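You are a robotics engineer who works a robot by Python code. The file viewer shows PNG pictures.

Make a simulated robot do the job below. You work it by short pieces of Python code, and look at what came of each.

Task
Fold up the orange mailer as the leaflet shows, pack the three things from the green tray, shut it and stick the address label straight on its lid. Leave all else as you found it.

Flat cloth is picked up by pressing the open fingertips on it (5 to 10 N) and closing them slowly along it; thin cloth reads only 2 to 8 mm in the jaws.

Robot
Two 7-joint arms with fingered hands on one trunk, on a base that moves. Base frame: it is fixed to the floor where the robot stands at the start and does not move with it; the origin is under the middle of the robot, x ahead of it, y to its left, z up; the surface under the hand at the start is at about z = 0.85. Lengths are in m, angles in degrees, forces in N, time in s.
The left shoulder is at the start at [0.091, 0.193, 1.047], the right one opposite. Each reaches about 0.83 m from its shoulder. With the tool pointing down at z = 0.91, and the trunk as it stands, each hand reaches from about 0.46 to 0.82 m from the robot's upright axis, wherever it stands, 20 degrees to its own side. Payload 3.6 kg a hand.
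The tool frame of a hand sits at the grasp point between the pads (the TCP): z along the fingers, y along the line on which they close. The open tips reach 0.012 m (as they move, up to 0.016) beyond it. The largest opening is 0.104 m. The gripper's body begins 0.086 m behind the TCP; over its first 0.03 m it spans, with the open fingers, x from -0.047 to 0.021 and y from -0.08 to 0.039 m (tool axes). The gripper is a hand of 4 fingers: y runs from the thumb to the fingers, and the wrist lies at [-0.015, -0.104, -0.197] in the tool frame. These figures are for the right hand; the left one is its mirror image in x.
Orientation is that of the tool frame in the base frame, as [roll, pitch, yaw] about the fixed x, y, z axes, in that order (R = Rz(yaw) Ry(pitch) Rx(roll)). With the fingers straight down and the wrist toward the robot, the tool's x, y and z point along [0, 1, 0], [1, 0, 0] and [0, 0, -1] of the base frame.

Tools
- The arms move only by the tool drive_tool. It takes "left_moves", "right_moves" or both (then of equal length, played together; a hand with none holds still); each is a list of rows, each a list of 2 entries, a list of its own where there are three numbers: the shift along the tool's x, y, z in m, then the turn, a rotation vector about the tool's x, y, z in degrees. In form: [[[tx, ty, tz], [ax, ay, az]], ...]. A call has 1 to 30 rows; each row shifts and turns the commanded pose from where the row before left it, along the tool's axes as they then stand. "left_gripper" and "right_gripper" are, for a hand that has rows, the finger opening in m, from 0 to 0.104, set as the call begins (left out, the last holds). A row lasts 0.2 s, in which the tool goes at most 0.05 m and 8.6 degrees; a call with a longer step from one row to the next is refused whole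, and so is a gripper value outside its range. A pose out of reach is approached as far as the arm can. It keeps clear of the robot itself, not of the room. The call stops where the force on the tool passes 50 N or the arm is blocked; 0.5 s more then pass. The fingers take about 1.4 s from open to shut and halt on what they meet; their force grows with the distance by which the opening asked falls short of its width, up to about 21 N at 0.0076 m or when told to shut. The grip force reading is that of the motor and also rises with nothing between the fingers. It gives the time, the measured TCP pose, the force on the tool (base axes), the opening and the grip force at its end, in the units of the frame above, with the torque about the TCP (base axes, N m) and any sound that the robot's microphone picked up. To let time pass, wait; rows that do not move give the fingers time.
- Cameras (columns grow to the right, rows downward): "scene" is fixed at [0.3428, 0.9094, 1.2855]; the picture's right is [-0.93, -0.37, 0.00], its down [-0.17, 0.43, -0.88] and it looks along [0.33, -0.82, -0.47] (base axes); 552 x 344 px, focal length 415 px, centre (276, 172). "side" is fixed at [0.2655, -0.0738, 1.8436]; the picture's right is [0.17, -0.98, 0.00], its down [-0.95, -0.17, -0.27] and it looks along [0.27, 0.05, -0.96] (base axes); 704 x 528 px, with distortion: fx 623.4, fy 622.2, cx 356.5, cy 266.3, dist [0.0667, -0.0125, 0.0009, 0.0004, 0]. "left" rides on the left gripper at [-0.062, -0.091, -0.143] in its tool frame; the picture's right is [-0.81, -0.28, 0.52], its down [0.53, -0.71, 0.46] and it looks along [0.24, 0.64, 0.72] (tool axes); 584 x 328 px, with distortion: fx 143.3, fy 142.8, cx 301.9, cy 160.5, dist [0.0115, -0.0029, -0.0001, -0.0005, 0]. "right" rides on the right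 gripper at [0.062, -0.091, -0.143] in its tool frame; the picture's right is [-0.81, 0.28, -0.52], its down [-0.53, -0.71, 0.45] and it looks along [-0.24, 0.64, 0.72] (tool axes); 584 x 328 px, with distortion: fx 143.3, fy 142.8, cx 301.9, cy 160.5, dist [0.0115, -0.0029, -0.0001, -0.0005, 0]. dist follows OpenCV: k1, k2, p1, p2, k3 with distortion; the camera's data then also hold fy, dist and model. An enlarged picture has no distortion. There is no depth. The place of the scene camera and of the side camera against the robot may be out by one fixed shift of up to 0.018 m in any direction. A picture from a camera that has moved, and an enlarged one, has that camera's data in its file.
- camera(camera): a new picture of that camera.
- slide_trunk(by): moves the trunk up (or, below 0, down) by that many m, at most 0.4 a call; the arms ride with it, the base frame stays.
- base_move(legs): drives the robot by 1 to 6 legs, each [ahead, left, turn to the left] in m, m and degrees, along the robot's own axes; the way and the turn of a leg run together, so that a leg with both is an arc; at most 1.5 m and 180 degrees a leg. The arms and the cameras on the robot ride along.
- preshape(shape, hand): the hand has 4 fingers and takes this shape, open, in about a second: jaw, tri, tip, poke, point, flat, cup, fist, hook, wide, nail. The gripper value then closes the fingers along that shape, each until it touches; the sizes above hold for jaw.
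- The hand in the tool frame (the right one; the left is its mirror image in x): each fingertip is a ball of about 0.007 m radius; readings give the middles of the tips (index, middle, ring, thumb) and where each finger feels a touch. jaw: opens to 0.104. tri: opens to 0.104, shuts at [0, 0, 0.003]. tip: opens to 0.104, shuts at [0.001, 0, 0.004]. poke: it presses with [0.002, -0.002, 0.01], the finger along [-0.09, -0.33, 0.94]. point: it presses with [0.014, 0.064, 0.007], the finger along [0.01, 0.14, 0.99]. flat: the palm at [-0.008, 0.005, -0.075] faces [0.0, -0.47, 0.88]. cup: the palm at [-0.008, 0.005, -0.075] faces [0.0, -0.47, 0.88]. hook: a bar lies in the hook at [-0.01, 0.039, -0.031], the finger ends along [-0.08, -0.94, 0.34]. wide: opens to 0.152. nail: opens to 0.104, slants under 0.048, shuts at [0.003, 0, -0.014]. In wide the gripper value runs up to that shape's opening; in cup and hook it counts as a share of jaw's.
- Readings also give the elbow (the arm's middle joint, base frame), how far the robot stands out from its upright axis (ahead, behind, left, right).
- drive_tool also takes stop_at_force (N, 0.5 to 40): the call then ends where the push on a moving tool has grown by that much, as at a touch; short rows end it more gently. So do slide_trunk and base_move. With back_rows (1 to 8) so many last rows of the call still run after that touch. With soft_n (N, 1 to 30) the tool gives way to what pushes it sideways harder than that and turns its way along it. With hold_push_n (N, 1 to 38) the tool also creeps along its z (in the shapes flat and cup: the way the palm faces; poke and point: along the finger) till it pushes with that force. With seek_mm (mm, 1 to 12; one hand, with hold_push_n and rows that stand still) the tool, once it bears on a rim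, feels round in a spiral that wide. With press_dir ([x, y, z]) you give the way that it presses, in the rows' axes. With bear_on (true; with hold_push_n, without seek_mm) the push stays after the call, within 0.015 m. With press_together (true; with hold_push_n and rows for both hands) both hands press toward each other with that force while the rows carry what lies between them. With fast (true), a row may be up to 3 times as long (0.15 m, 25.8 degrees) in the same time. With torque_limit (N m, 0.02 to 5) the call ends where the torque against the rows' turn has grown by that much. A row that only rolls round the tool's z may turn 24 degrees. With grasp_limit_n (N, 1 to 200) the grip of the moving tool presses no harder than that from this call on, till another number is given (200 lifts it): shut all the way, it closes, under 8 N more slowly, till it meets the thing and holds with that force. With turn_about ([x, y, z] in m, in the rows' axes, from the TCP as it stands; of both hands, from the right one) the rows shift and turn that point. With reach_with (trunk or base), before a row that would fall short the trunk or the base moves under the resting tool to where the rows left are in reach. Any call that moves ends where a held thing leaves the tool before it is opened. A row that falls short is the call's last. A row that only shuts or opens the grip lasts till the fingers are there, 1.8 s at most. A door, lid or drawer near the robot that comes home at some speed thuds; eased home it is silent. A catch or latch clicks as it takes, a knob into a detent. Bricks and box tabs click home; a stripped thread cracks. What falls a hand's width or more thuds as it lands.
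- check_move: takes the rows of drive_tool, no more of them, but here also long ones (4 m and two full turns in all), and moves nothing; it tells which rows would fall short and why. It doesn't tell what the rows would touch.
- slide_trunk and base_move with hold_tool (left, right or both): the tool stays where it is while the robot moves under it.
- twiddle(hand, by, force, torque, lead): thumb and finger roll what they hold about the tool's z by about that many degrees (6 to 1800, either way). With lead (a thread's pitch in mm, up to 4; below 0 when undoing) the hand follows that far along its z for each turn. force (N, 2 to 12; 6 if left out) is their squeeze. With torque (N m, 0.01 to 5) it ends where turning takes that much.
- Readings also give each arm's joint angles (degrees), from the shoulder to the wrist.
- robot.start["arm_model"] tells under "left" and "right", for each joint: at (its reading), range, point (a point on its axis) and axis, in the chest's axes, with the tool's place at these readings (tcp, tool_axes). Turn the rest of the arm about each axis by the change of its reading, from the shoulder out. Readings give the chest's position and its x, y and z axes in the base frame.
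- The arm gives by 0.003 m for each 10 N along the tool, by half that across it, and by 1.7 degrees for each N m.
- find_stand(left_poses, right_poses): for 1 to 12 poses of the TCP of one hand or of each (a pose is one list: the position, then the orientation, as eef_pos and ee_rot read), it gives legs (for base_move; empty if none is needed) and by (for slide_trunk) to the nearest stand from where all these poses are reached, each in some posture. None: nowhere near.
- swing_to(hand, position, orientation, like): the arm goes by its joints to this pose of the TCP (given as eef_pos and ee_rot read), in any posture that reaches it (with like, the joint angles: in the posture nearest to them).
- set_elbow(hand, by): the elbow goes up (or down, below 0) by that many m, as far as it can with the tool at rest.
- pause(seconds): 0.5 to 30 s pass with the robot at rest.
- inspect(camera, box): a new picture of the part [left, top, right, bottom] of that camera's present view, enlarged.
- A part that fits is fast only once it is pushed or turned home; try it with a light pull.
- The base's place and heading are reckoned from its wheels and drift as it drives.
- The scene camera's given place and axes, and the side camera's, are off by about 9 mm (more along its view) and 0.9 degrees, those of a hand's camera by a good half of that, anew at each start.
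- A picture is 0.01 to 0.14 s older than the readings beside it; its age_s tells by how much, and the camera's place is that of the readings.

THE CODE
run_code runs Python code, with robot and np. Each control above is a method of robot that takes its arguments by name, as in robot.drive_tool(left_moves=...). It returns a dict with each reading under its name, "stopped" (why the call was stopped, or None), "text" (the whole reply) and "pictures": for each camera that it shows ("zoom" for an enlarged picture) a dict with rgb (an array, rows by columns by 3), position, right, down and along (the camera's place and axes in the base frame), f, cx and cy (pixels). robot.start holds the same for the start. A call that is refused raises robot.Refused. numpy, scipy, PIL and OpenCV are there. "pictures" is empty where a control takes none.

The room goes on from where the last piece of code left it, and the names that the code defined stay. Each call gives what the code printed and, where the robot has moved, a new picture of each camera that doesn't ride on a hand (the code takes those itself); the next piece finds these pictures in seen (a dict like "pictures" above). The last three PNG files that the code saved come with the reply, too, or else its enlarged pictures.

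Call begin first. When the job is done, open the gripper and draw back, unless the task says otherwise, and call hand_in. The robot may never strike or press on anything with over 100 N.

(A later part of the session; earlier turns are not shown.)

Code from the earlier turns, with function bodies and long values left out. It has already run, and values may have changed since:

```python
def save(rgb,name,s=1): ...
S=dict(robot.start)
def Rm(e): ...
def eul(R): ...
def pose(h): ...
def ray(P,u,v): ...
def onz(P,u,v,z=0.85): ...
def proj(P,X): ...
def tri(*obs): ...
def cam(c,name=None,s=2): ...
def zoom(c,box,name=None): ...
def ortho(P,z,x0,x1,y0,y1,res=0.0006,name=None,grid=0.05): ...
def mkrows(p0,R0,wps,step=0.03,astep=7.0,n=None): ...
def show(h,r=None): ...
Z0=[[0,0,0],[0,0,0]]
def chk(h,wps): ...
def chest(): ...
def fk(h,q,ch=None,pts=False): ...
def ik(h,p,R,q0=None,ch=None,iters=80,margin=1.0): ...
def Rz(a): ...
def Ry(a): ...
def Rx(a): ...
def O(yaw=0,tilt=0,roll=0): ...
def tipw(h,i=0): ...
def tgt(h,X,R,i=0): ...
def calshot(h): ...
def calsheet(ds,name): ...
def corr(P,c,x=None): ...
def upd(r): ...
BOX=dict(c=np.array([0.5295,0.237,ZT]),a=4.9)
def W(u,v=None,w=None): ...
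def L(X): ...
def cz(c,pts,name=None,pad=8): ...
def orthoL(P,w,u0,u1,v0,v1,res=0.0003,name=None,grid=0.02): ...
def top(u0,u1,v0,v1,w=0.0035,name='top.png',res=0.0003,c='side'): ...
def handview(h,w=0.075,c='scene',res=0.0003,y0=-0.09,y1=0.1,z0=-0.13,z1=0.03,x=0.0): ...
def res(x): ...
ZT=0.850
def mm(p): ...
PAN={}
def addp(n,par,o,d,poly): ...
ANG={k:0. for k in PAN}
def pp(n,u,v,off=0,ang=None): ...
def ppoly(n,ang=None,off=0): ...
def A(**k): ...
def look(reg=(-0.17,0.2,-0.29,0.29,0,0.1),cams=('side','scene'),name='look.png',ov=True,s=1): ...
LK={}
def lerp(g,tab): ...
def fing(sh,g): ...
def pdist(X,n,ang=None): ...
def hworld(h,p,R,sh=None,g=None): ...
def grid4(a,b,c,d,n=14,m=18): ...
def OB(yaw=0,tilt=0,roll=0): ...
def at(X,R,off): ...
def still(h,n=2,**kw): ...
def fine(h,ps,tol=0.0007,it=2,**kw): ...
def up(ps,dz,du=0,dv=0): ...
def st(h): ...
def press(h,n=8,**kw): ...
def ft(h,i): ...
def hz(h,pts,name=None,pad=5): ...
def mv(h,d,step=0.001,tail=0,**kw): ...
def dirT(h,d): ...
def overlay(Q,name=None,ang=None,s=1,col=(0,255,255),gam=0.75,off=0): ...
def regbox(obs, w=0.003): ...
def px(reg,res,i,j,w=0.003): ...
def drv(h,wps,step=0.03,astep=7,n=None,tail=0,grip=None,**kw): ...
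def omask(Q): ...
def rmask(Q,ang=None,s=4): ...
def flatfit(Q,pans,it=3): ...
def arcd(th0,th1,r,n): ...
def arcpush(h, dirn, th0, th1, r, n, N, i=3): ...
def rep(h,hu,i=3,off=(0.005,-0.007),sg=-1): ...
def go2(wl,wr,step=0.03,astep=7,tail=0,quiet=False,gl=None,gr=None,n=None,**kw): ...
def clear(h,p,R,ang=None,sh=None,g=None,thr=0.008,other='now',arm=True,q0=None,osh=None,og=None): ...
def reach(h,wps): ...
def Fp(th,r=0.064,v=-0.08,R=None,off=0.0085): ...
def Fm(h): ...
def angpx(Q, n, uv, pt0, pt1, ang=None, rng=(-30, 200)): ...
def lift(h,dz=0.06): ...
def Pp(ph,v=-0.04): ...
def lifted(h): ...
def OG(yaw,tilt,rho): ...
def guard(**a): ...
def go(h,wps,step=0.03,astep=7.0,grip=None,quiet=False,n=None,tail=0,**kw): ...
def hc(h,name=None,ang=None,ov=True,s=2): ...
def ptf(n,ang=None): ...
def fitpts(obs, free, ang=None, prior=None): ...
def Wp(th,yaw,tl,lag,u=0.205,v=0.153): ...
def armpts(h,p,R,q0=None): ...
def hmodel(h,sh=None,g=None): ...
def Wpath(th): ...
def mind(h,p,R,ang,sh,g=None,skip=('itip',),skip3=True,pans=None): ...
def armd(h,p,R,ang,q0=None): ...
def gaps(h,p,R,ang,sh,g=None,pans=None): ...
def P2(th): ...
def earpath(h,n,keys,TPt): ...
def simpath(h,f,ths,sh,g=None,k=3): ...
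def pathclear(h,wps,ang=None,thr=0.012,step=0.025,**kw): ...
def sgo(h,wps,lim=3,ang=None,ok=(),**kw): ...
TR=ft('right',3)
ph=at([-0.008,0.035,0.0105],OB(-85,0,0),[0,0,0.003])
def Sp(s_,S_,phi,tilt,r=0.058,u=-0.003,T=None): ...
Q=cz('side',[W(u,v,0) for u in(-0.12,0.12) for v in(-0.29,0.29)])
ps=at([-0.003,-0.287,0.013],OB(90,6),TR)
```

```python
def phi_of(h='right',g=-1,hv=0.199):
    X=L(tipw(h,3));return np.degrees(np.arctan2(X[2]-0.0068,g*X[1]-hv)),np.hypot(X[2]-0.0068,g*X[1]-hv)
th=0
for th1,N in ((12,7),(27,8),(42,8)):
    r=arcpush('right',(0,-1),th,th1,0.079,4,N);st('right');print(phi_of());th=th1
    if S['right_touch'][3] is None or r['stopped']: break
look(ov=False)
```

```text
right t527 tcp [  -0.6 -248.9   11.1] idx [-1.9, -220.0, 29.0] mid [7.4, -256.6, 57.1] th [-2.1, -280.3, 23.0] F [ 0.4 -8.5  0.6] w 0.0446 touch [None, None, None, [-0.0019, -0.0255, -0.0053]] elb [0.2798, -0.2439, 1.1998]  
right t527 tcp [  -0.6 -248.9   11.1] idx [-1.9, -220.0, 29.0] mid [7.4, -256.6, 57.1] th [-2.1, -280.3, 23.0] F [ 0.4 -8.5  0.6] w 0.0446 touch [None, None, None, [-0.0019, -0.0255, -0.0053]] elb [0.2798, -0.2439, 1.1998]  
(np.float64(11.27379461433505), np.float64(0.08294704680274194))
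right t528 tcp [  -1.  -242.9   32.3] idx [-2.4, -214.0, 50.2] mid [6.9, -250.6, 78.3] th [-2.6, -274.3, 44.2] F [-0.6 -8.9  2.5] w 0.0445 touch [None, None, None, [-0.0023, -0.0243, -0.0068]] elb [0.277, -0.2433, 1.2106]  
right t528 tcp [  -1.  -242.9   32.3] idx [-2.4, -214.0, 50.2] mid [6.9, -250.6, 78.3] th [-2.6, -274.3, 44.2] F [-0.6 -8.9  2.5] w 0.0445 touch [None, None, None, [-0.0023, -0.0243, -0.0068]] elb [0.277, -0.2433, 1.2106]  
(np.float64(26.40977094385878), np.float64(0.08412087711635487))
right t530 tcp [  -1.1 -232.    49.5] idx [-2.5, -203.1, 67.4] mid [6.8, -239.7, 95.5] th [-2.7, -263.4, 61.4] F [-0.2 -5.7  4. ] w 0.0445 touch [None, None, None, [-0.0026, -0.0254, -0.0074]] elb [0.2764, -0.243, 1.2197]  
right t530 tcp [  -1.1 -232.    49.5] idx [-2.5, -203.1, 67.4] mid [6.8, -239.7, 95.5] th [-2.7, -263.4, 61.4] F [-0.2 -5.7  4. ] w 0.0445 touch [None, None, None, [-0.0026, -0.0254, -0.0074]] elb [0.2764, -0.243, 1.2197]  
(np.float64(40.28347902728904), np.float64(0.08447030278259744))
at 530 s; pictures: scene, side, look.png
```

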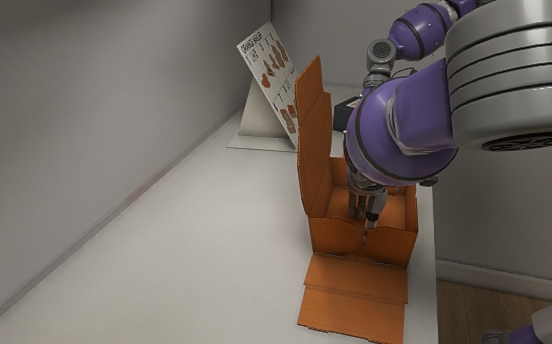

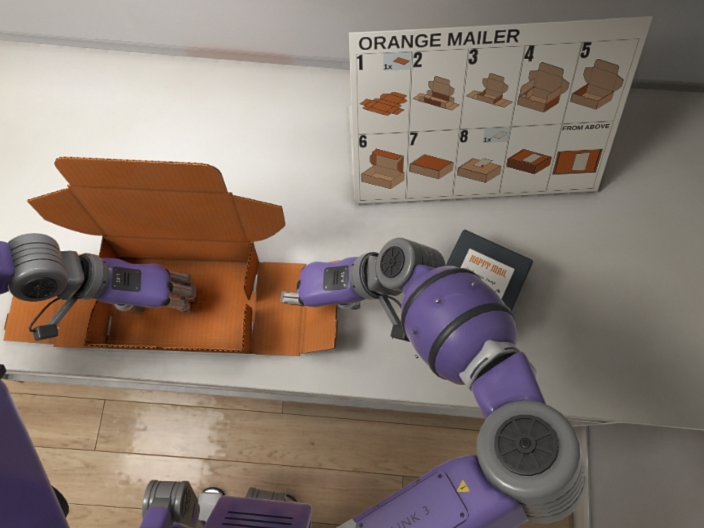

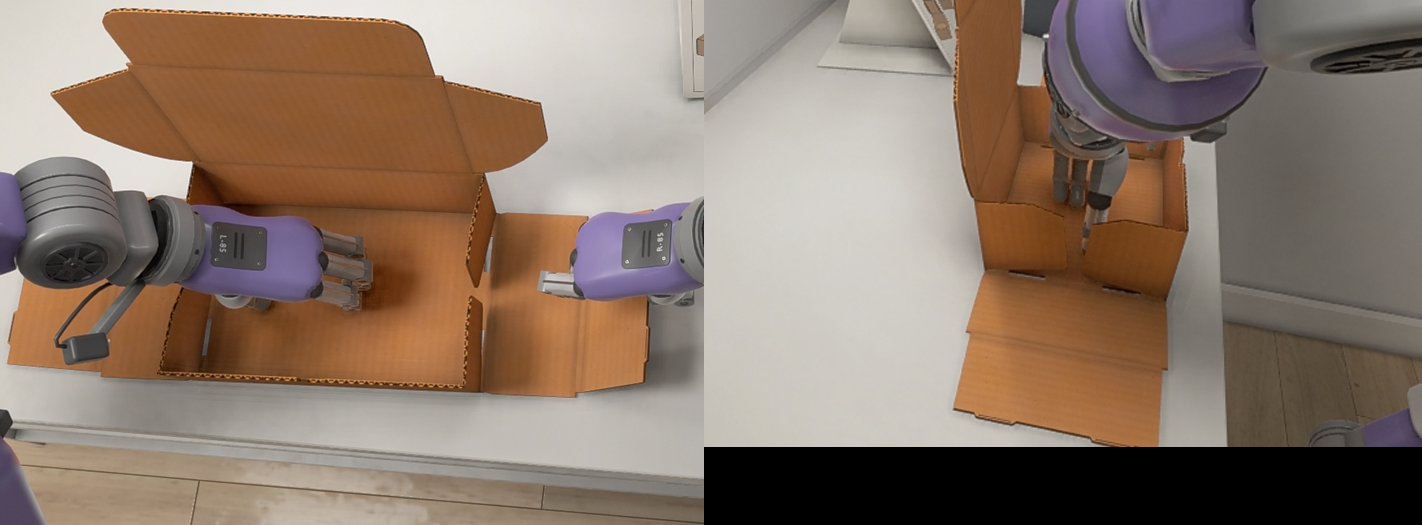

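```python
th=40
for th1,N in ((55,9),(70,9),(85,9),(100,9)):
    r=arcpush('right',(0,-1),th,th1,0.084,4,N);ph=phi_of();print(ph);th=ph[0]
    if S['right_touch'][3] is None or r['stopped'] or ph[1]<0.078: break
look(ov=False)
```

```text
right t531 tcp [  -1.6 -210.7   62.5] idx [-3.0, -181.8, 80.4] mid [6.4, -218.4, 108.5] th [-3.1, -242.1, 74.4] F [0.  0.3 0. ] w 0.0445 touch None elb [0.2835, -0.2353, 1.228]  
(np.float64(57.48329941676908), np.float64(0.08018943354588856))
Traceback (most recent call last):
  File "code91", line 4, in <module>
    if S['right_touch'][3] is None or r['stopped'] or ph[1]<0.078: break
       ~~~~~~~~~~~~~~~~^^^
TypeError: 'NoneType' object is not subscriptable
at 531 s; pictures: scene, side
```

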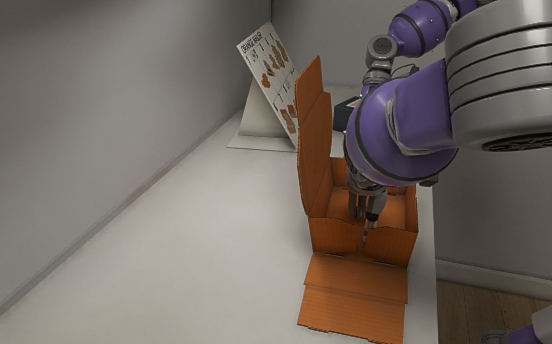

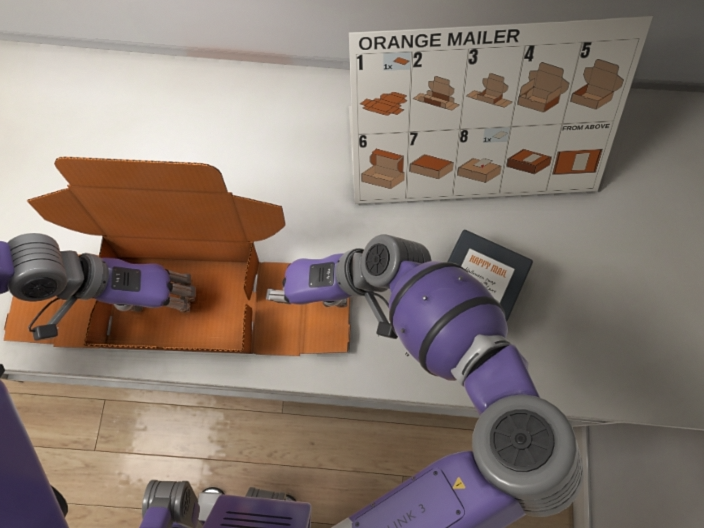

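```python
look(reg=(-0.1,0.1,-0.31,-0.1,0,0.08),ov=True)
Q=hc('right','h.png')
```

```text
at 531 s; pictures: look.png, h.png
```

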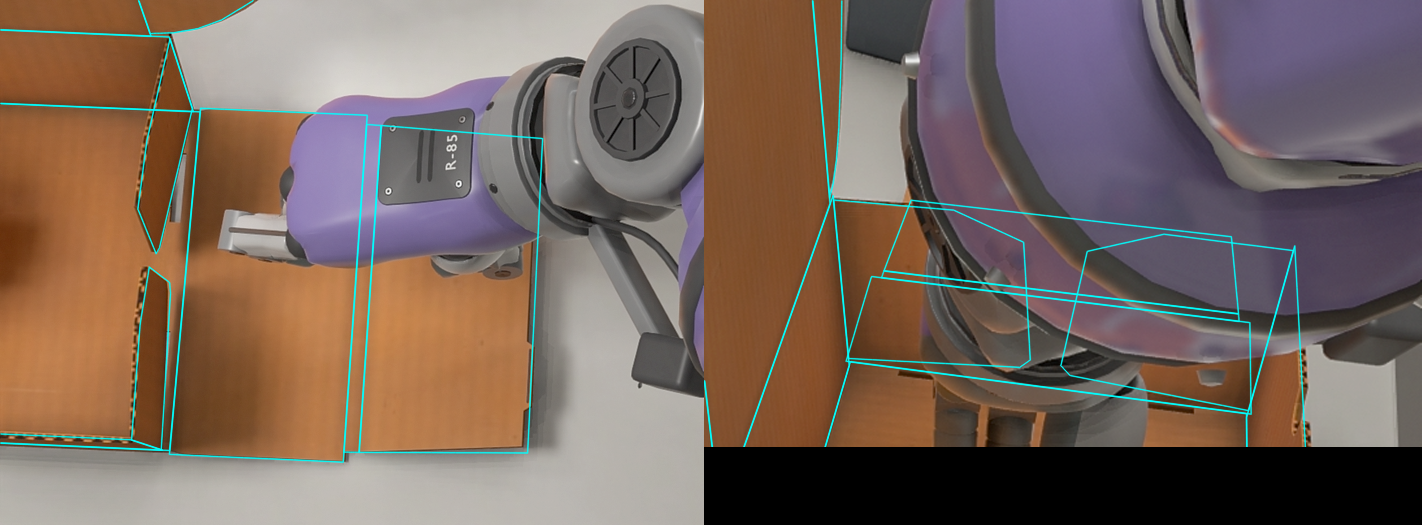

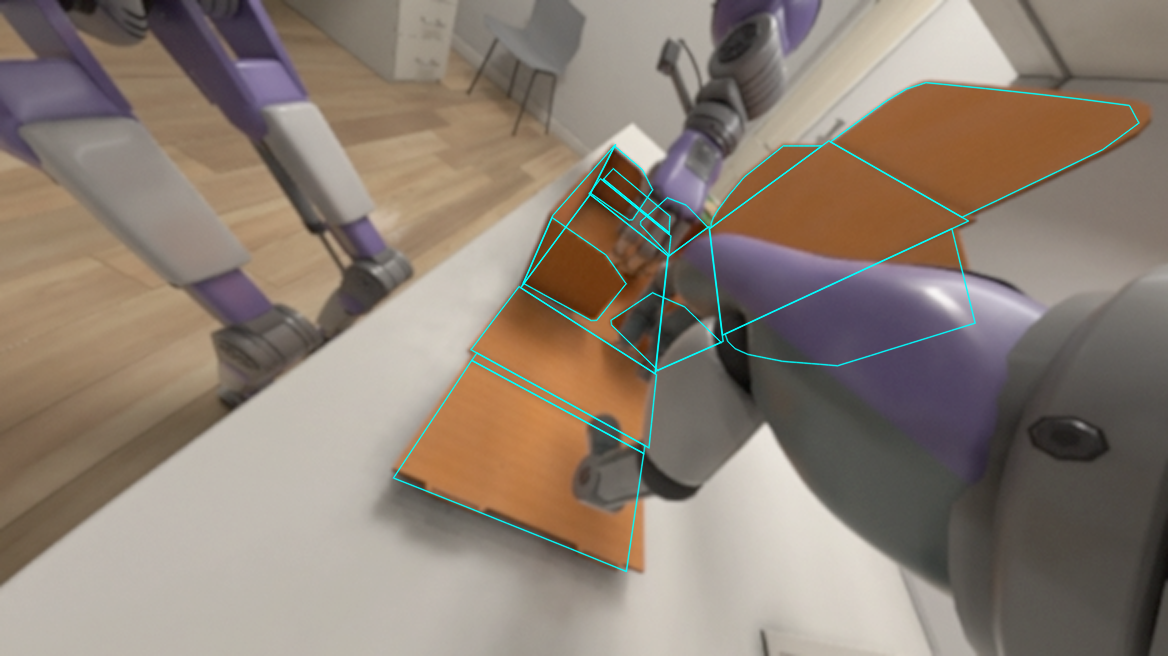

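```python
obs=[(LK['side'],'IR',(-70.5,-274.9),(521,447)),(LK['right'],'IR',(-70.5,-274.9),(394/2,469/2)),(LK['right'],'IR',(70.5,-274.9),(645/2,571/2))]
a=fitpts(obs,['IR'])
a=fitpts(obs,['IR','SR'])
Z=hz('right',[W(u,v,w) for u in(-0.08,0.08) for v in(-0.19,-0.285) for w in (0,0.03)],'z.png')
```

```text
{'IR': 11.4675} [ 0.6  0.1  2.7 -1.2 -3.2 -3.1]
{'IR': 0.0069, 'SR': 6.2971} [ 1.1 -0.2  2.4 -1.2 -1.1 -2.1]
at 531 s; pictures: z.png
```

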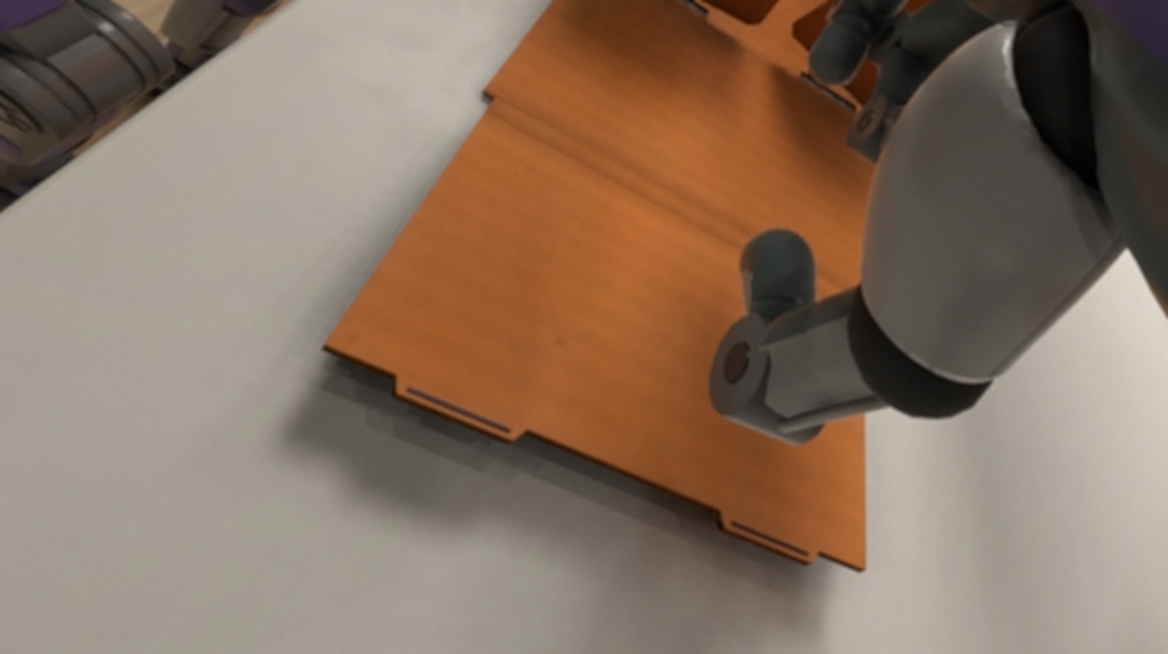

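```python
ANG.update(SR=2,TR=4,IR=4)
for v,g in ((0.045,0.04),(0.055,0.02),(0.06,0.02),(0.065,0.01)):
    ph=(W(-0.006,v,0.015),OB(-85))
    print(v,g,clear('left',*ph,sh='jaw',g=g,thr=0.015,other=None))
ph=(W(-0.006,0.055,0.015),OB(-85))
for S_,phi,tilt in ((0,13,6),(30,20,6),(60,22,6),(90,22,6),(90,45,6),(90,60,6),(90,75,6),(90,90,6),(90,105,6),(90,120,6)):
    p_,a=Sp('R',S_,phi,tilt,T=TR)
    print(S_,phi,np.round(L(p_[0])*1000),clear('right',*p_,ang=a,sh='nail',g=0.045,other=ph,osh='jaw',og=0.02))
```

```text
0.045 0.04 base:itip 1, table:itip 4
0.055 0.02 base:itip 1, eFL:t1 12, table:itip 4
0.06 0.02 base:itip 1, eFL:t1 7, table:itip 4
0.065 0.01 base:itip 1, eFL:t1 6, table:itip 4
0 13 [  -2. -229.   -4.] SR:itip 5, TR:itip 3, IR:ttip -1, table:ttip 1
30 20 [  -2. -203.   71.] IR:ttip -0
60 22 [  -2. -145.  118.] IR:ttip 0
90 22 [ -2. -74. 129.] IR:ttip 1
90 45 [ -2. -51. 119.] IR:ttip 1
90 60 [ -2. -40. 108.] IR:ttip 1, other:i2-palm 25
90 75 [ -2. -31.  94.] IR:ttip 1, other:i2-palm 10
90 90 [ -2. -26.  79.] IR:ttip 1, other:i2-palm 0
90 105 [ -2. -25.  63.] IR:t2 -3, other:i1-palm -6
90 120 [ -2. -29.  47.] IR:t2 -8, other:i1-i1 -6
at 531 s; pictures: none, as the robot has not moved
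```

```python
def jt(g,h='right'):
    C,r,N=hmodel(h,'jaw',g);return {k:C[N==k] for k in set(N)}
J=jt(0.066);print({k:np.round(v[-1]*1000,1).tolist() for k,v in J.items()})
```

```text
{np.str_('ttip'): [0.0, -40.5, 2.2], np.str_('i3'): [6.2, 39.7, -2.1], np.str_('itip'): [6.0, 39.5, 3.5], np.str_('t1'): [0.0, -40.5, -52.5], np.str_('t2'): [0.0, -42.7, -20.5], np.str_('i1'): [6.5, 39.9, -37.5], np.str_('r1'): [-28.0, 47.4, -41.9], np.str_('cam'): [62.0, -105.0, -165.0], np.str_('palm'): [-3.0, -52.0, -124.0], np.str_('i2'): [6.5, 40.2, -13.5], np.str_('m3'): [-11.0, 43.5, -1.6], np.str_('m1'): [-11.0, 54.8, -39.9], np.str_('r3'): [-28.0, 42.9, -5.1], np.str_('r2'): [-28.0, 46.6, -15.4], np.str_('t3'): [0.0, -41.3, -5.4], np.str_('mtip'): [-11.0, 40.0, 3.5], np.str_('m2'): [-11.0, 50.6, -11.9], np.str_('rtip'): [-28.0, 41.0, 0.0], np.str_('wrist'): [-15.0, -104.0, -197.0]}
at 531 s; pictures: none, as the robot has not moved
```

```python
def JT(h,g,k='itip'):
    C,r,N=hmodel(h,'jaw',g);return C[N==k][-1]
def Rp(s_,S_,phi,tilt,g,r=0.052,u=0.0,off=-0.0085):
    h='right' if s_=='R' else 'left';sg=1 if s_=='L' else -1
    a=A(**{'S'+s_:S_,'T'+s_:phi/2,'I'+s_:phi/2});T=JT(h,g).copy();T[0]=0
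    return at(pp('I'+s_,u,sg*(0.2023+r),off,a),OB(-90*sg,tilt),T),a
ph=(W(-0.006,0.055,0.015),OB(-85))
for S_,phi,tilt,g in ((55,20,50,0.066),(72,25,50,0.066),(90,30,50,0.066),(90,50,42,0.066),(90,70,33,0.066),(90,90,25,0.066),(90,112,18,0.056),(90,135,10,0.045),(90,157,3,0.027),(90,180,0,0.008)):
    p_,a=Rp('R',S_,phi,tilt,g,u=0.008)
    G=gaps('right',*p_,a,'jaw',g)
    print(S_,phi,np.round(L(p_[0])*1000),[(str(k_),round(float(v)*1000,1)) for k_,v in sorted(G.items(),key=lambda x:x[1])[:6]],clear('right',*p_,ang=a,sh='jaw',g=g,thr=-1,other=ph,osh='jaw',og=0.02))
```

```text
55 20 [   8. -216.   89.] [('m3', -1.3), ('m2', -1.3), ('mtip', -0.4), ('itip', -0.0), ('rtip', 0.8), ('r3', 1.9)] IK82, disp:wrist 5
72 25 [   8. -175.  104.] [('mtip', -0.3), ('itip', -0.0), ('m3', 1.8), ('rtip', 2.1), ('i3', 4.3), ('r3', 5.1)] IK76, disp:wrist 21
90 30 [   8. -128.  104.] [('mtip', -0.1), ('itip', -0.0), ('rtip', 3.2), ('m3', 4.0), ('i3', 5.2), ('r3', 7.6)] IK74
90 50 [   8. -115.   99.] [('itip', 0.0), ('mtip', 0.0), ('rtip', 3.6), ('m3', 4.9), ('i3', 5.3), ('r3', 8.4)] IK43
90 70 [   8. -106.   89.] [('itip', -0.0), ('mtip', 0.1), ('rtip', 3.8), ('i3', 5.2), ('m3', 5.6), ('r3', 8.9)] IK9
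90 90 [   8. -101.   76.] [('itip', -0.0), ('mtip', 0.2), ('rtip', 3.8), ('i3', 4.9), ('m3', 6.0), ('ttip', 7.9)] 
90 112 [  8. -98.  61.] [('itip', -0.0), ('mtip', 0.2), ('ttip', 1.9), ('rtip', 3.7), ('i3', 4.5), ('t3', 5.3)] 
90 135 [   8. -101.   47.] [('itip', -0.0), ('mtip', 0.2), ('ttip', 1.6), ('rtip', 3.2), ('i3', 4.2), ('t3', 4.8)] 
90 157 [   8. -107.   36.] [('ttip', -1.2), ('itip', -0.0), ('mtip', -0.0), ('t3', 2.2), ('rtip', 2.2), ('i3', 4.0)] 
90 180 [   8. -117.   29.] [('mtip', -2.8), ('ttip', -1.3), ('rtip', -0.9), ('itip', -0.8), ('i3', 1.2), ('t3', 1.4)]
at 531 s; pictures: none, as the robot has not moved
```

```python
def NT(h,g,k='ttip',sh='nail'):
    C,r,N=hmodel(h,sh,g);return C[N==k][-1]
print(TR,NT('right',0.045),NT('right',0.02),NT('right',0.02,'itip'))
T2=NT('right',0.02)
for S_,phi,tilt in ((90,25,6),(90,45,6),(90,60,8),(90,75,10),(90,90,12),(90,105,15),(90,120,18)):
    p_,a=Sp('R',S_,phi,tilt,T=T2)
    G=gaps('right',*p_,a,'nail',0.02)
    print(S_,phi,np.round(L(p_[0])*1000),[(str(k_),round(float(v)*1000,1)) for k_,v in sorted(G.items(),key=lambda x:x[1])[:6]],clear('right',*p_,ang=a,sh='nail',g=0.02,thr=-1,other=ph,osh='jaw',og=0.02),np.round(ik('right',*p_)[0]))
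print([ (j['range']) for j in robot.start['arm_model']['right']['joints']] if 'joints' in robot.start['arm_model']['right'] else robot.start['arm_model']['right'])
```

```text
[ 0.0013 -0.0305 -0.0143] [ 0.001  -0.0306 -0.0153] [ 0.001  -0.0177 -0.014 ] [ 0.0027  0.0157 -0.0137]
90 25 [ -2. -83. 127.] [('ttip', -0.0), ('m3', 2.0), ('m2', 2.0), ('t3', 7.3), ('r2', 8.9), ('r3', 9.2)]  [-32. 139.  48. 110. 150. -35. -67.]
90 45 [ -2. -64. 118.] [('ttip', -0.0), ('t3', 6.1), ('m3', 6.4), ('m2', 6.4), ('itip', 8.8), ('i3', 13.2)]  [-34. 142.  48. 110. 150. -32. -66.]
90 60 [ -2. -52. 107.] [('ttip', 0.0), ('t3', 4.6), ('itip', 9.4), ('m3', 11.1), ('m2', 11.1), ('t2', 13.7)]  [-37. 143.  49. 110. 151. -30. -68.]
90 75 [ -2. -43.  94.] [('ttip', -0.0), ('t3', 2.5), ('t2', 7.6), ('itip', 12.0), ('m3', 15.8), ('m2', 15.8)]  [-40. 143.  50. 109. 152. -28. -70.]
90 90 [ -2. -38.  80.] [('ttip', -0.0), ('t3', 0.3), ('t2', 0.8), ('itip', 15.6), ('m3', 20.3), ('m2', 20.3)] other:i2-palm 23 [-44. 142.  51. 108. 153. -26. -74.]
90 105 [ -2. -37.  65.] [('t2', -6.6), ('t3', -6.6), ('ttip', -0.0), ('t1', 15.3), ('itip', 20.5), ('m3', 23.4)] other:i1-palm 20 [-49. 141.  54. 107. 155. -26. -79.]
90 120 [ -2. -39.  50.] [('t2', -8.1), ('t3', -7.7), ('ttip', -0.0), ('t1', 0.5), ('m3', 24.2), ('m2', 24.2)] other:i1-m1 21 [-54. 139.  56. 106. 158. -26. -85.]
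{'at': [143.3, 47.21, -53.04, 107.94, -96.21, 115.16, -124.91], 'range': [[-66.0, 170.0], [-23.0, 147.0], [-147.0, 147.0], [2.0, 144.0], [-164.0, 164.0], [-115.0, 115.0], [-172.0, 172.0]], 'point': [[0.02, -0.1246, 0.0], [0.02, -0.1926, 0.0], [0.058, -0.2613, 0.051], [0.1428, -0.4057, 0.1941], [0.1298, -0.3528, 0.274], [0.0808, -0.2074, 0.3956], [0.1333, -0.2074, 0.3791]], 'axis': [[0.0, -1.0, 0.0], [0.8018, 0.0, -0.5976], [0.406, -0.7338, 0.5447], [-0.9043, -0.4085, 0.1238], [-0.2503, 0.7425, 0.6213], [-0.2459, 0.5719, -0.7826], [0.954, -0.0001, -0.2998]], 'slides': [False, False, False, False, False, False, False], 'tcp': [0.2805, -0.1924, 0.2959], 'tool_axes': [[0.0, 1.0, -0.0004], [0.8136, 0.0002, 0.5815], [0.5815, -0.0004, -0.8136]]}
at 531 s; pictures: none, as the robot has not moved
```

```python
r=mv('left',[0,0,0.012],step=0.004)
if pose('left')[0][2]<ZT+0.024: r=mv('left',[0,0,0.010],step=0.004)
go('left',[(W(-0.006,0.04,0.03),OB(-85))],grip=0.02,tail=3)
go('left',[(W(-0.006,0.055,0.021),OB(-85))],step=0.01)
r=mv('left',[0,0,-0.008],step=0.002,stop_at_force=3)
press('left',22)
look()
```

```text
left t532 tcp [-8.  33.3 15.6] idx [-10.8, -4.7, 11.8] mid [6.5, -2.5, 11.6] th [-10.8, 71.2, 12.6] F [ 0.7 -0.1  1.1] w 0.0599 touch [None, [0.0066, 0.0359, 0.012], None, None] elb [0.2923, 0.59, 1.2246]  
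left t533 tcp [-8.  34.2 24.1] idx [-10.7, -3.8, 20.3] mid [6.5, -1.6, 20.1] th [-11.7, 72.3, 20.8] F [-0.5 -0.1 -0.2] w 0.061 touch None elb [0.285, 0.5928, 1.2321]  
left t534 tcp [-5.8 39.2 29.9] idx [-10.0, 21.6, 25.7] mid [7.4, 23.7, 26.0] th [-8.0, 56.1, 27.7] F [-0.3 -0.6  0.6] w 0.0221 touch None elb [0.2776, 0.5965, 1.2283]  
left t535 tcp [-5.7 56.3 22.3] idx [-9.9, 38.7, 18.1] mid [7.5, 40.9, 18.3] th [-8.3, 73.6, 19.0] F [-0.3  0.2 -0.5] w 0.0186 touch None elb [0.2729, 0.6102, 1.2209]  
left t536 tcp [-6.  56.  14.6] idx [-10.1, 38.3, 10.4] mid [7.2, 40.5, 10.6] th [-8.5, 73.2, 11.3] F [-0.1  0.4  2.5] w 0.0186 touch [[-0.0094, 0.018, 0.0123], [0.0065, 0.0155, 0.0127], None, [-0.0044, -0.0208, 0.0118]] elb [0.2725, 0.6057, 1.2161]  
left t537 tcp [-6.5 54.1 14.6] idx [-10.5, 37.5, 10.0] mid [6.7, 38.6, 10.7] th [-7.7, 73.1, 12.1] F [-2.   3.4 20.2] w 0.0215 touch [[-0.0097, 0.0169, 0.0119], [0.0075, 0.0154, 0.0121], None, [-0.004, -0.0221, 0.0123]] elb [0.2749, 0.6038, 1.2175]
at 537 s; pictures: scene, side, look.png
```

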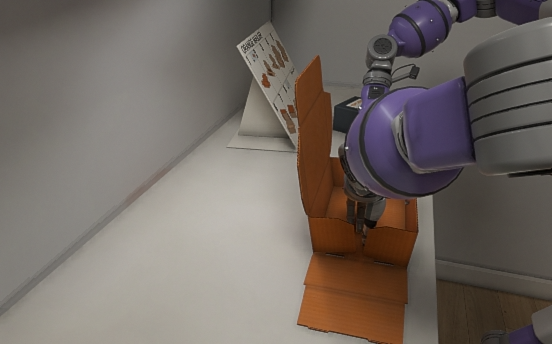

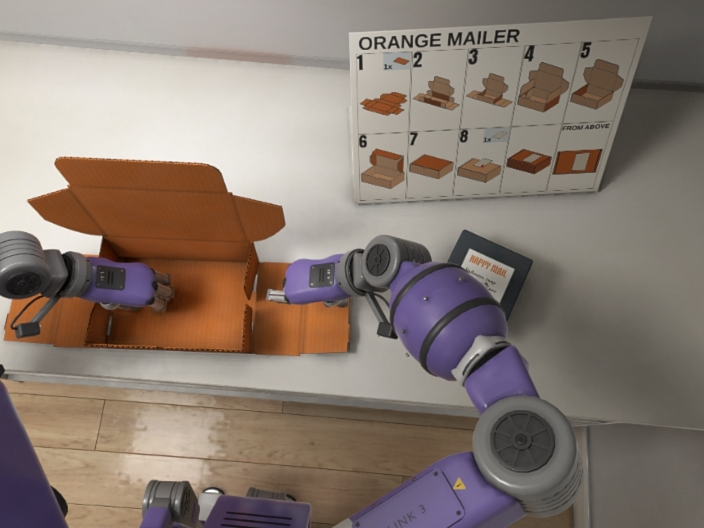

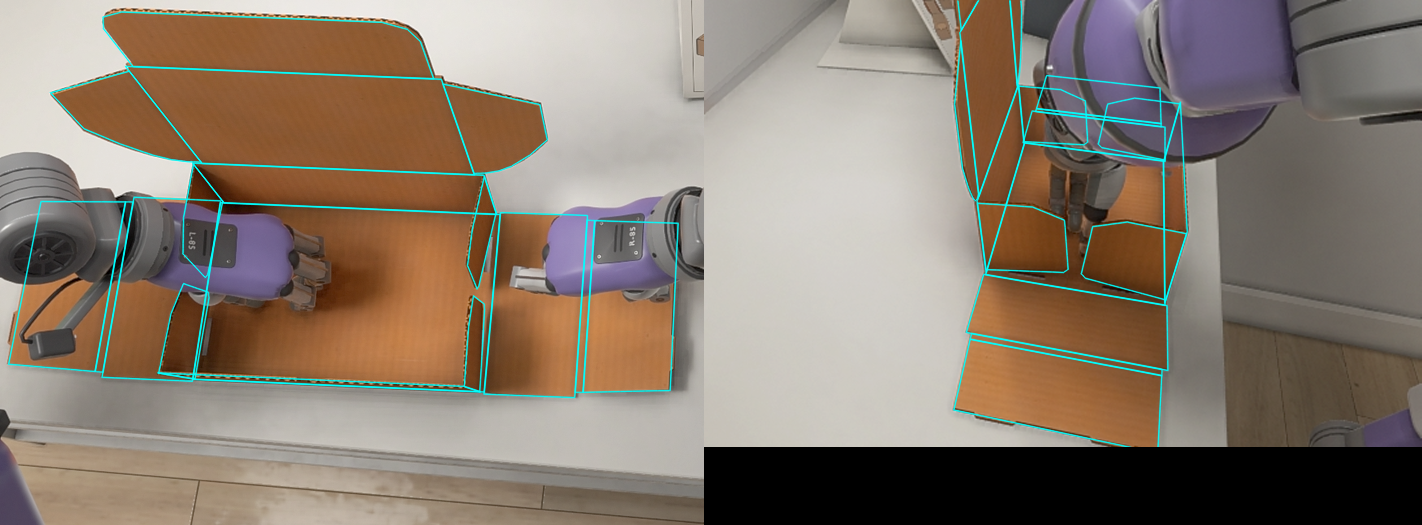

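```python
R_=OB(90,10)
sgo('right',[at([-0.003,-0.291,0.06],R_,TR),at([-0.003,-0.291,0.013],R_,TR)],lim=-3)
fine('right',at([-0.003,-0.290,0.012],R_,TR))
r=mv('right',[0,0,-0.005],step=0.001,stop_at_force=1.5)
r=mv('right',[0,0.026,0.0015],step=0.003,stop_at_force=6)
Z=hz('right',[W(u,v,w) for u in(-0.08,0.08) for v in(-0.19,-0.285) for w in (0,0.03)],'z.png')
```

```text
path right {'IR:itip': 5.0, 'table:ttip': 7.0}
right t539 tcp [  -2.5 -258.8    6.8] idx [-3.9, -231.3, 26.6] mid [5.7, -269.7, 52.1] th [-3.9, -291.0, 16.6] F [-0.1 -1.1  1. ] w 0.0449 touch None elb [0.2729, -0.2466, 1.1856]  
right t542 tcp [   0.2 -258.4   -1.3] idx [-1.0, -230.8, 18.4] mid [8.6, -269.1, 44.0] th [-1.2, -290.5, 8.5] F [ 0.4 -1.5 -0.3] w 0.0451 touch None elb [0.2756, -0.2461, 1.1822] stopped in row 5 (right hand): the force on the tool changed by as much as was asked; the  
right t544 tcp [  -0.2 -231.3    0.6] idx [-1.5, -203.7, 20.3] mid [8.2, -242.1, 45.9] th [-1.6, -263.5, 10.4] F [ 0.2 -0.3 -0.2] w 0.0451 touch None elb [0.2873, -0.24, 1.1854]
at 544 s; pictures: scene, side, z.png
```

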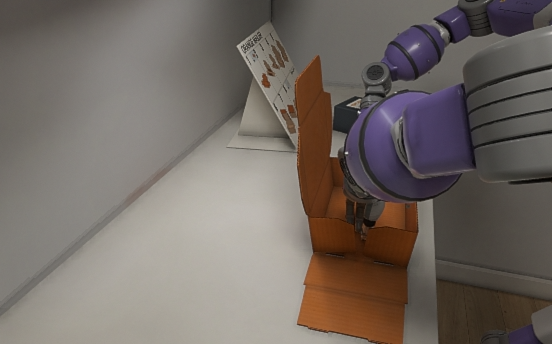

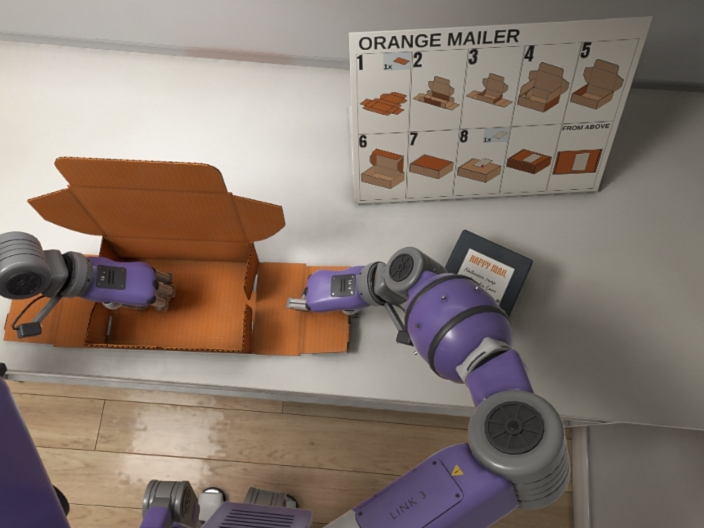

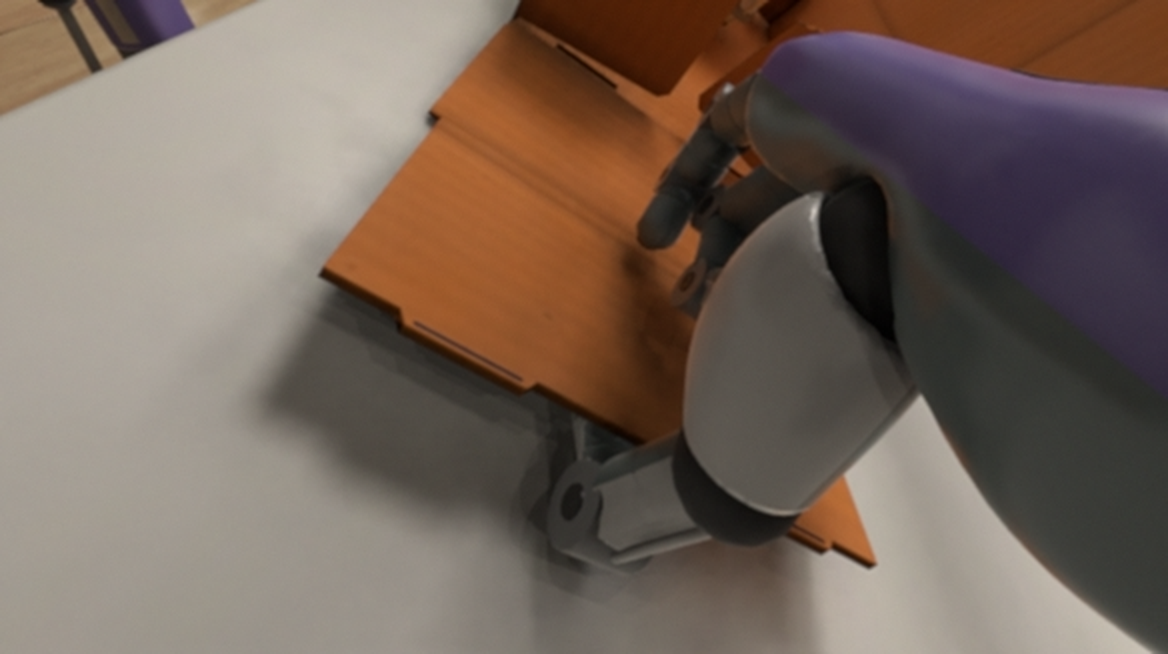

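```python
wp=[Sp('R',S_,ph_,t_,T=TR)[0] for S_,ph_,t_ in ((3,14,9),(10,17,8),(20,19,6),(30,20,6),(40,20,6),(50,21,6),(60,22,6))]
go('right',wp,step=0.012)
ANG.update(SR=60,TR=11,IR=11)
look(reg=(-0.12,0.15,-0.29,0.1,0,0.15))
```

```text
right t548 tcp [  -3.3 -145.6  118.3] idx [-4.6, -116.8, 136.3] mid [4.8, -153.5, 164.2] th [-4.9, -177.7, 129.4] F [-0.1 -1.3 -1.3] w 0.0459 touch [None, None, None, [0.0012, -0.0232, -0.0133]] elb [0.2971, -0.2167, 1.2586]
at 548 s; pictures: scene, side, look.png
```

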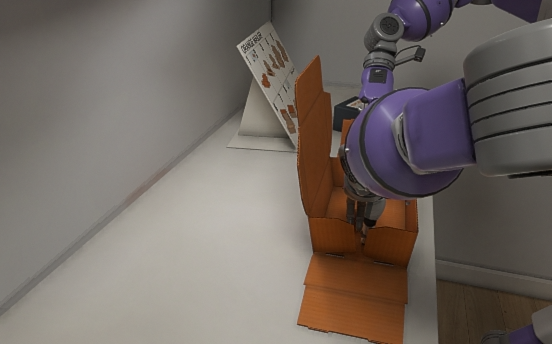

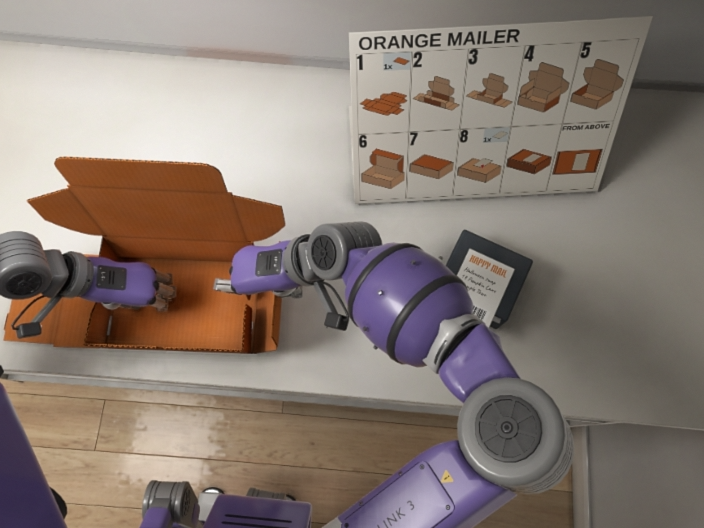

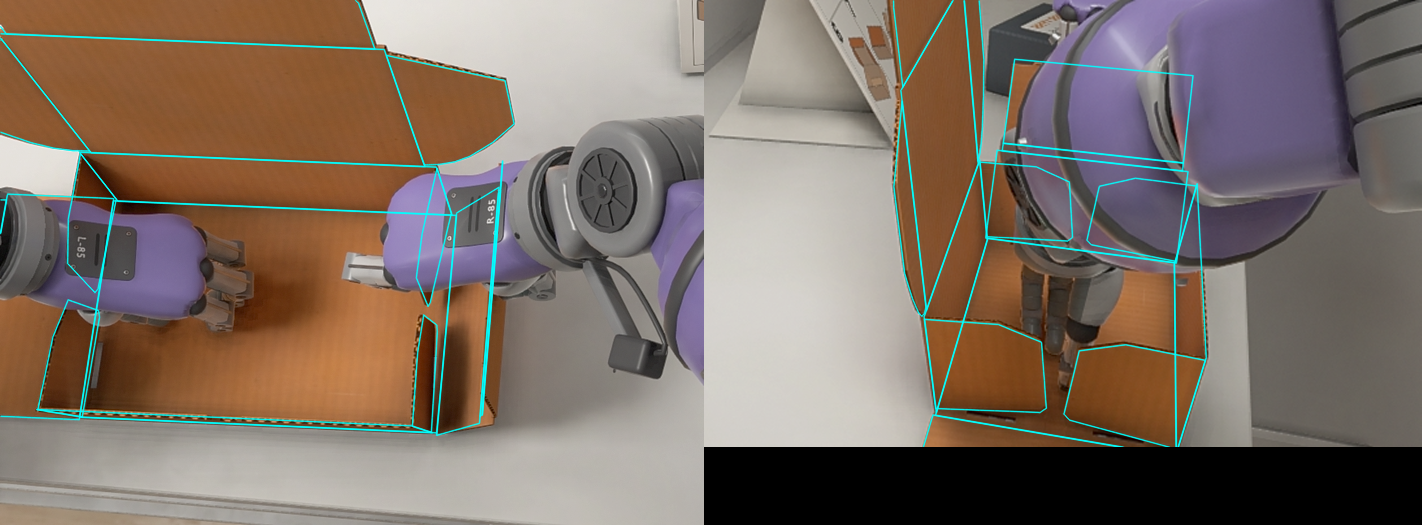

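```python
wp=[Sp('R',S_,ph_,t_,T=TR)[0] for S_,ph_,t_ in ((65,33,6),(75,35,6),(85,36,6))]
go('right',wp,step=0.012)
wp=[Sp('R',88,45,6,T=T2)[0]]
go('right',wp,n=5,grip=0.02,tail=1)
ANG.update(SR=88,TR=22,IR=22)
look(reg=(-0.12,0.15,-0.29,0.1,0,0.15))
Q=hc('right','h.png')
```

```text
right t551 tcp [ -0.8 -68.9 125. ] idx [-2.3, -39.9, 142.7] mid [7.5, -76.3, 171.0] th [-1.7, -100.3, 136.1] F [ 0.4 -1.2  0.5] w 0.0444 touch [None, None, None, [-0.0019, -0.0249, -0.0065]] elb [0.3303, -0.1785, 1.2528]  
right t552 tcp [ -3.3 -70.  119.5] idx [-6.6, -53.6, 136.6] mid [6.2, -77.8, 169.9] th [-5.8, -89.8, 133.1] F [-0.1 -1.2  0.4] w 0.0226 touch [None, None, None, [-0.0013, -0.0122, -0.008]] elb [0.3308, -0.1797, 1.2495]
at 552 s; pictures: scene, side, look.png, h.png
```

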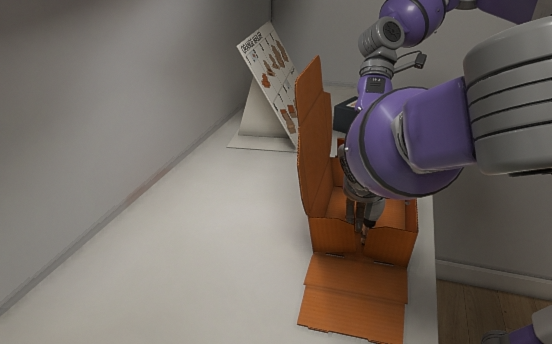

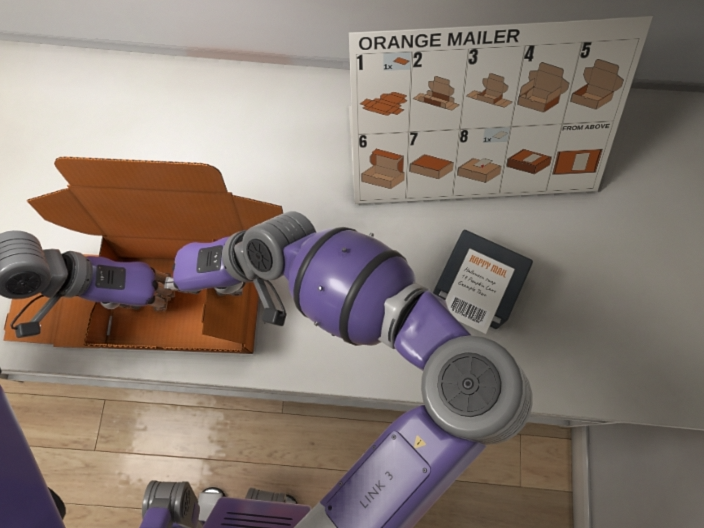

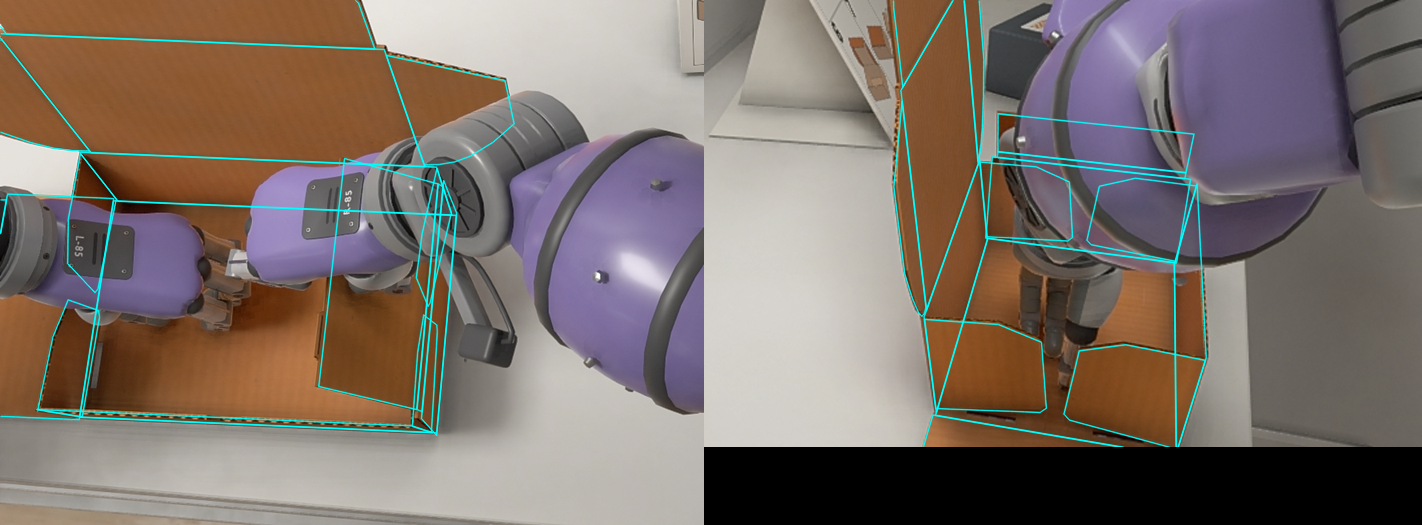

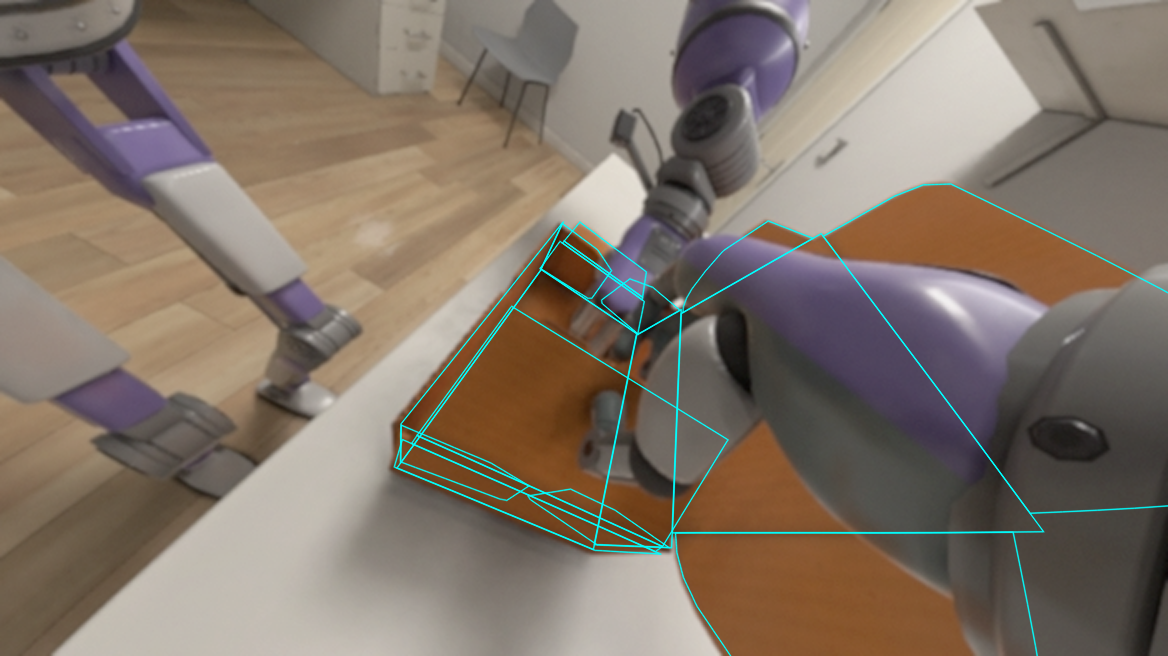

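```python
T2=np.array(ft('right',3));print(T2)
for ph_,t_ in ((60,6),(75,5),(88,3),(100,-2)):
    p_,a=Sp('R',90,ph_,t_,T=T2)
    print(ph_,clear('right',*p_,ang=a,thr=-1))
    r=go('right',[p_],step=0.005,stop_at_force=10)
    if r['stopped']:break
ANG.update(SR=89,TR=ph_/2,IR=ph_/2)
look(reg=(-0.12,0.15,-0.2,0.1,0,0.1))
Q=hc('right','h.png')
```

```text
[ 0.0026 -0.0183 -0.0156]
60 
right t554 tcp [  0.5 -52.5 104.8] idx [-1.9, -35.2, 120.7] mid [9.5, -61.2, 151.3] th [-2.8, -72.2, 116.9] F [-0.5 -1.7  1.8] w 0.0202 touch [None, None, None, [-0.001, -0.013, -0.007]] elb [0.3409, -0.1631, 1.2488]  
75 
right t555 tcp [  0.2 -41.3  90.7] idx [-1.9, -23.7, 106.4] mid [9.8, -49.3, 137.2] th [-2.5, -61.4, 103.2] F [ 0.4 -0.8  2.3] w 0.0206 touch [None, None, None, [-0.002, -0.0116, -0.0073]] elb [0.3465, -0.1496, 1.2422]  
88 other:i1-palm 13
right t556 tcp [ -0.2 -39.3  79.2] idx [-2.6, -21.2, 94.2] mid [9.4, -45.4, 126.0] th [-2.8, -56.9, 93.0] F [-0.7  0.3  2.6] w 0.0205 touch [None, None, None, [0.0019, -0.0173, -0.0072]] elb [0.3532, -0.1419, 1.2377]  
100 other:i1-i1 6
right t558 tcp [ -0.8 -39.8  62.5] idx [-3.2, -20.4, 75.8] mid [8.5, -41.8, 109.7] th [-3.3, -57.5, 77.9] F [0.2 0.2 3.1] w 0.0212 touch [None, None, None, [-0.0016, -0.0214, -0.0068]] elb [0.3642, -0.1285, 1.2351]
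at 558 s; pictures: scene, side, look.png, h.png
```

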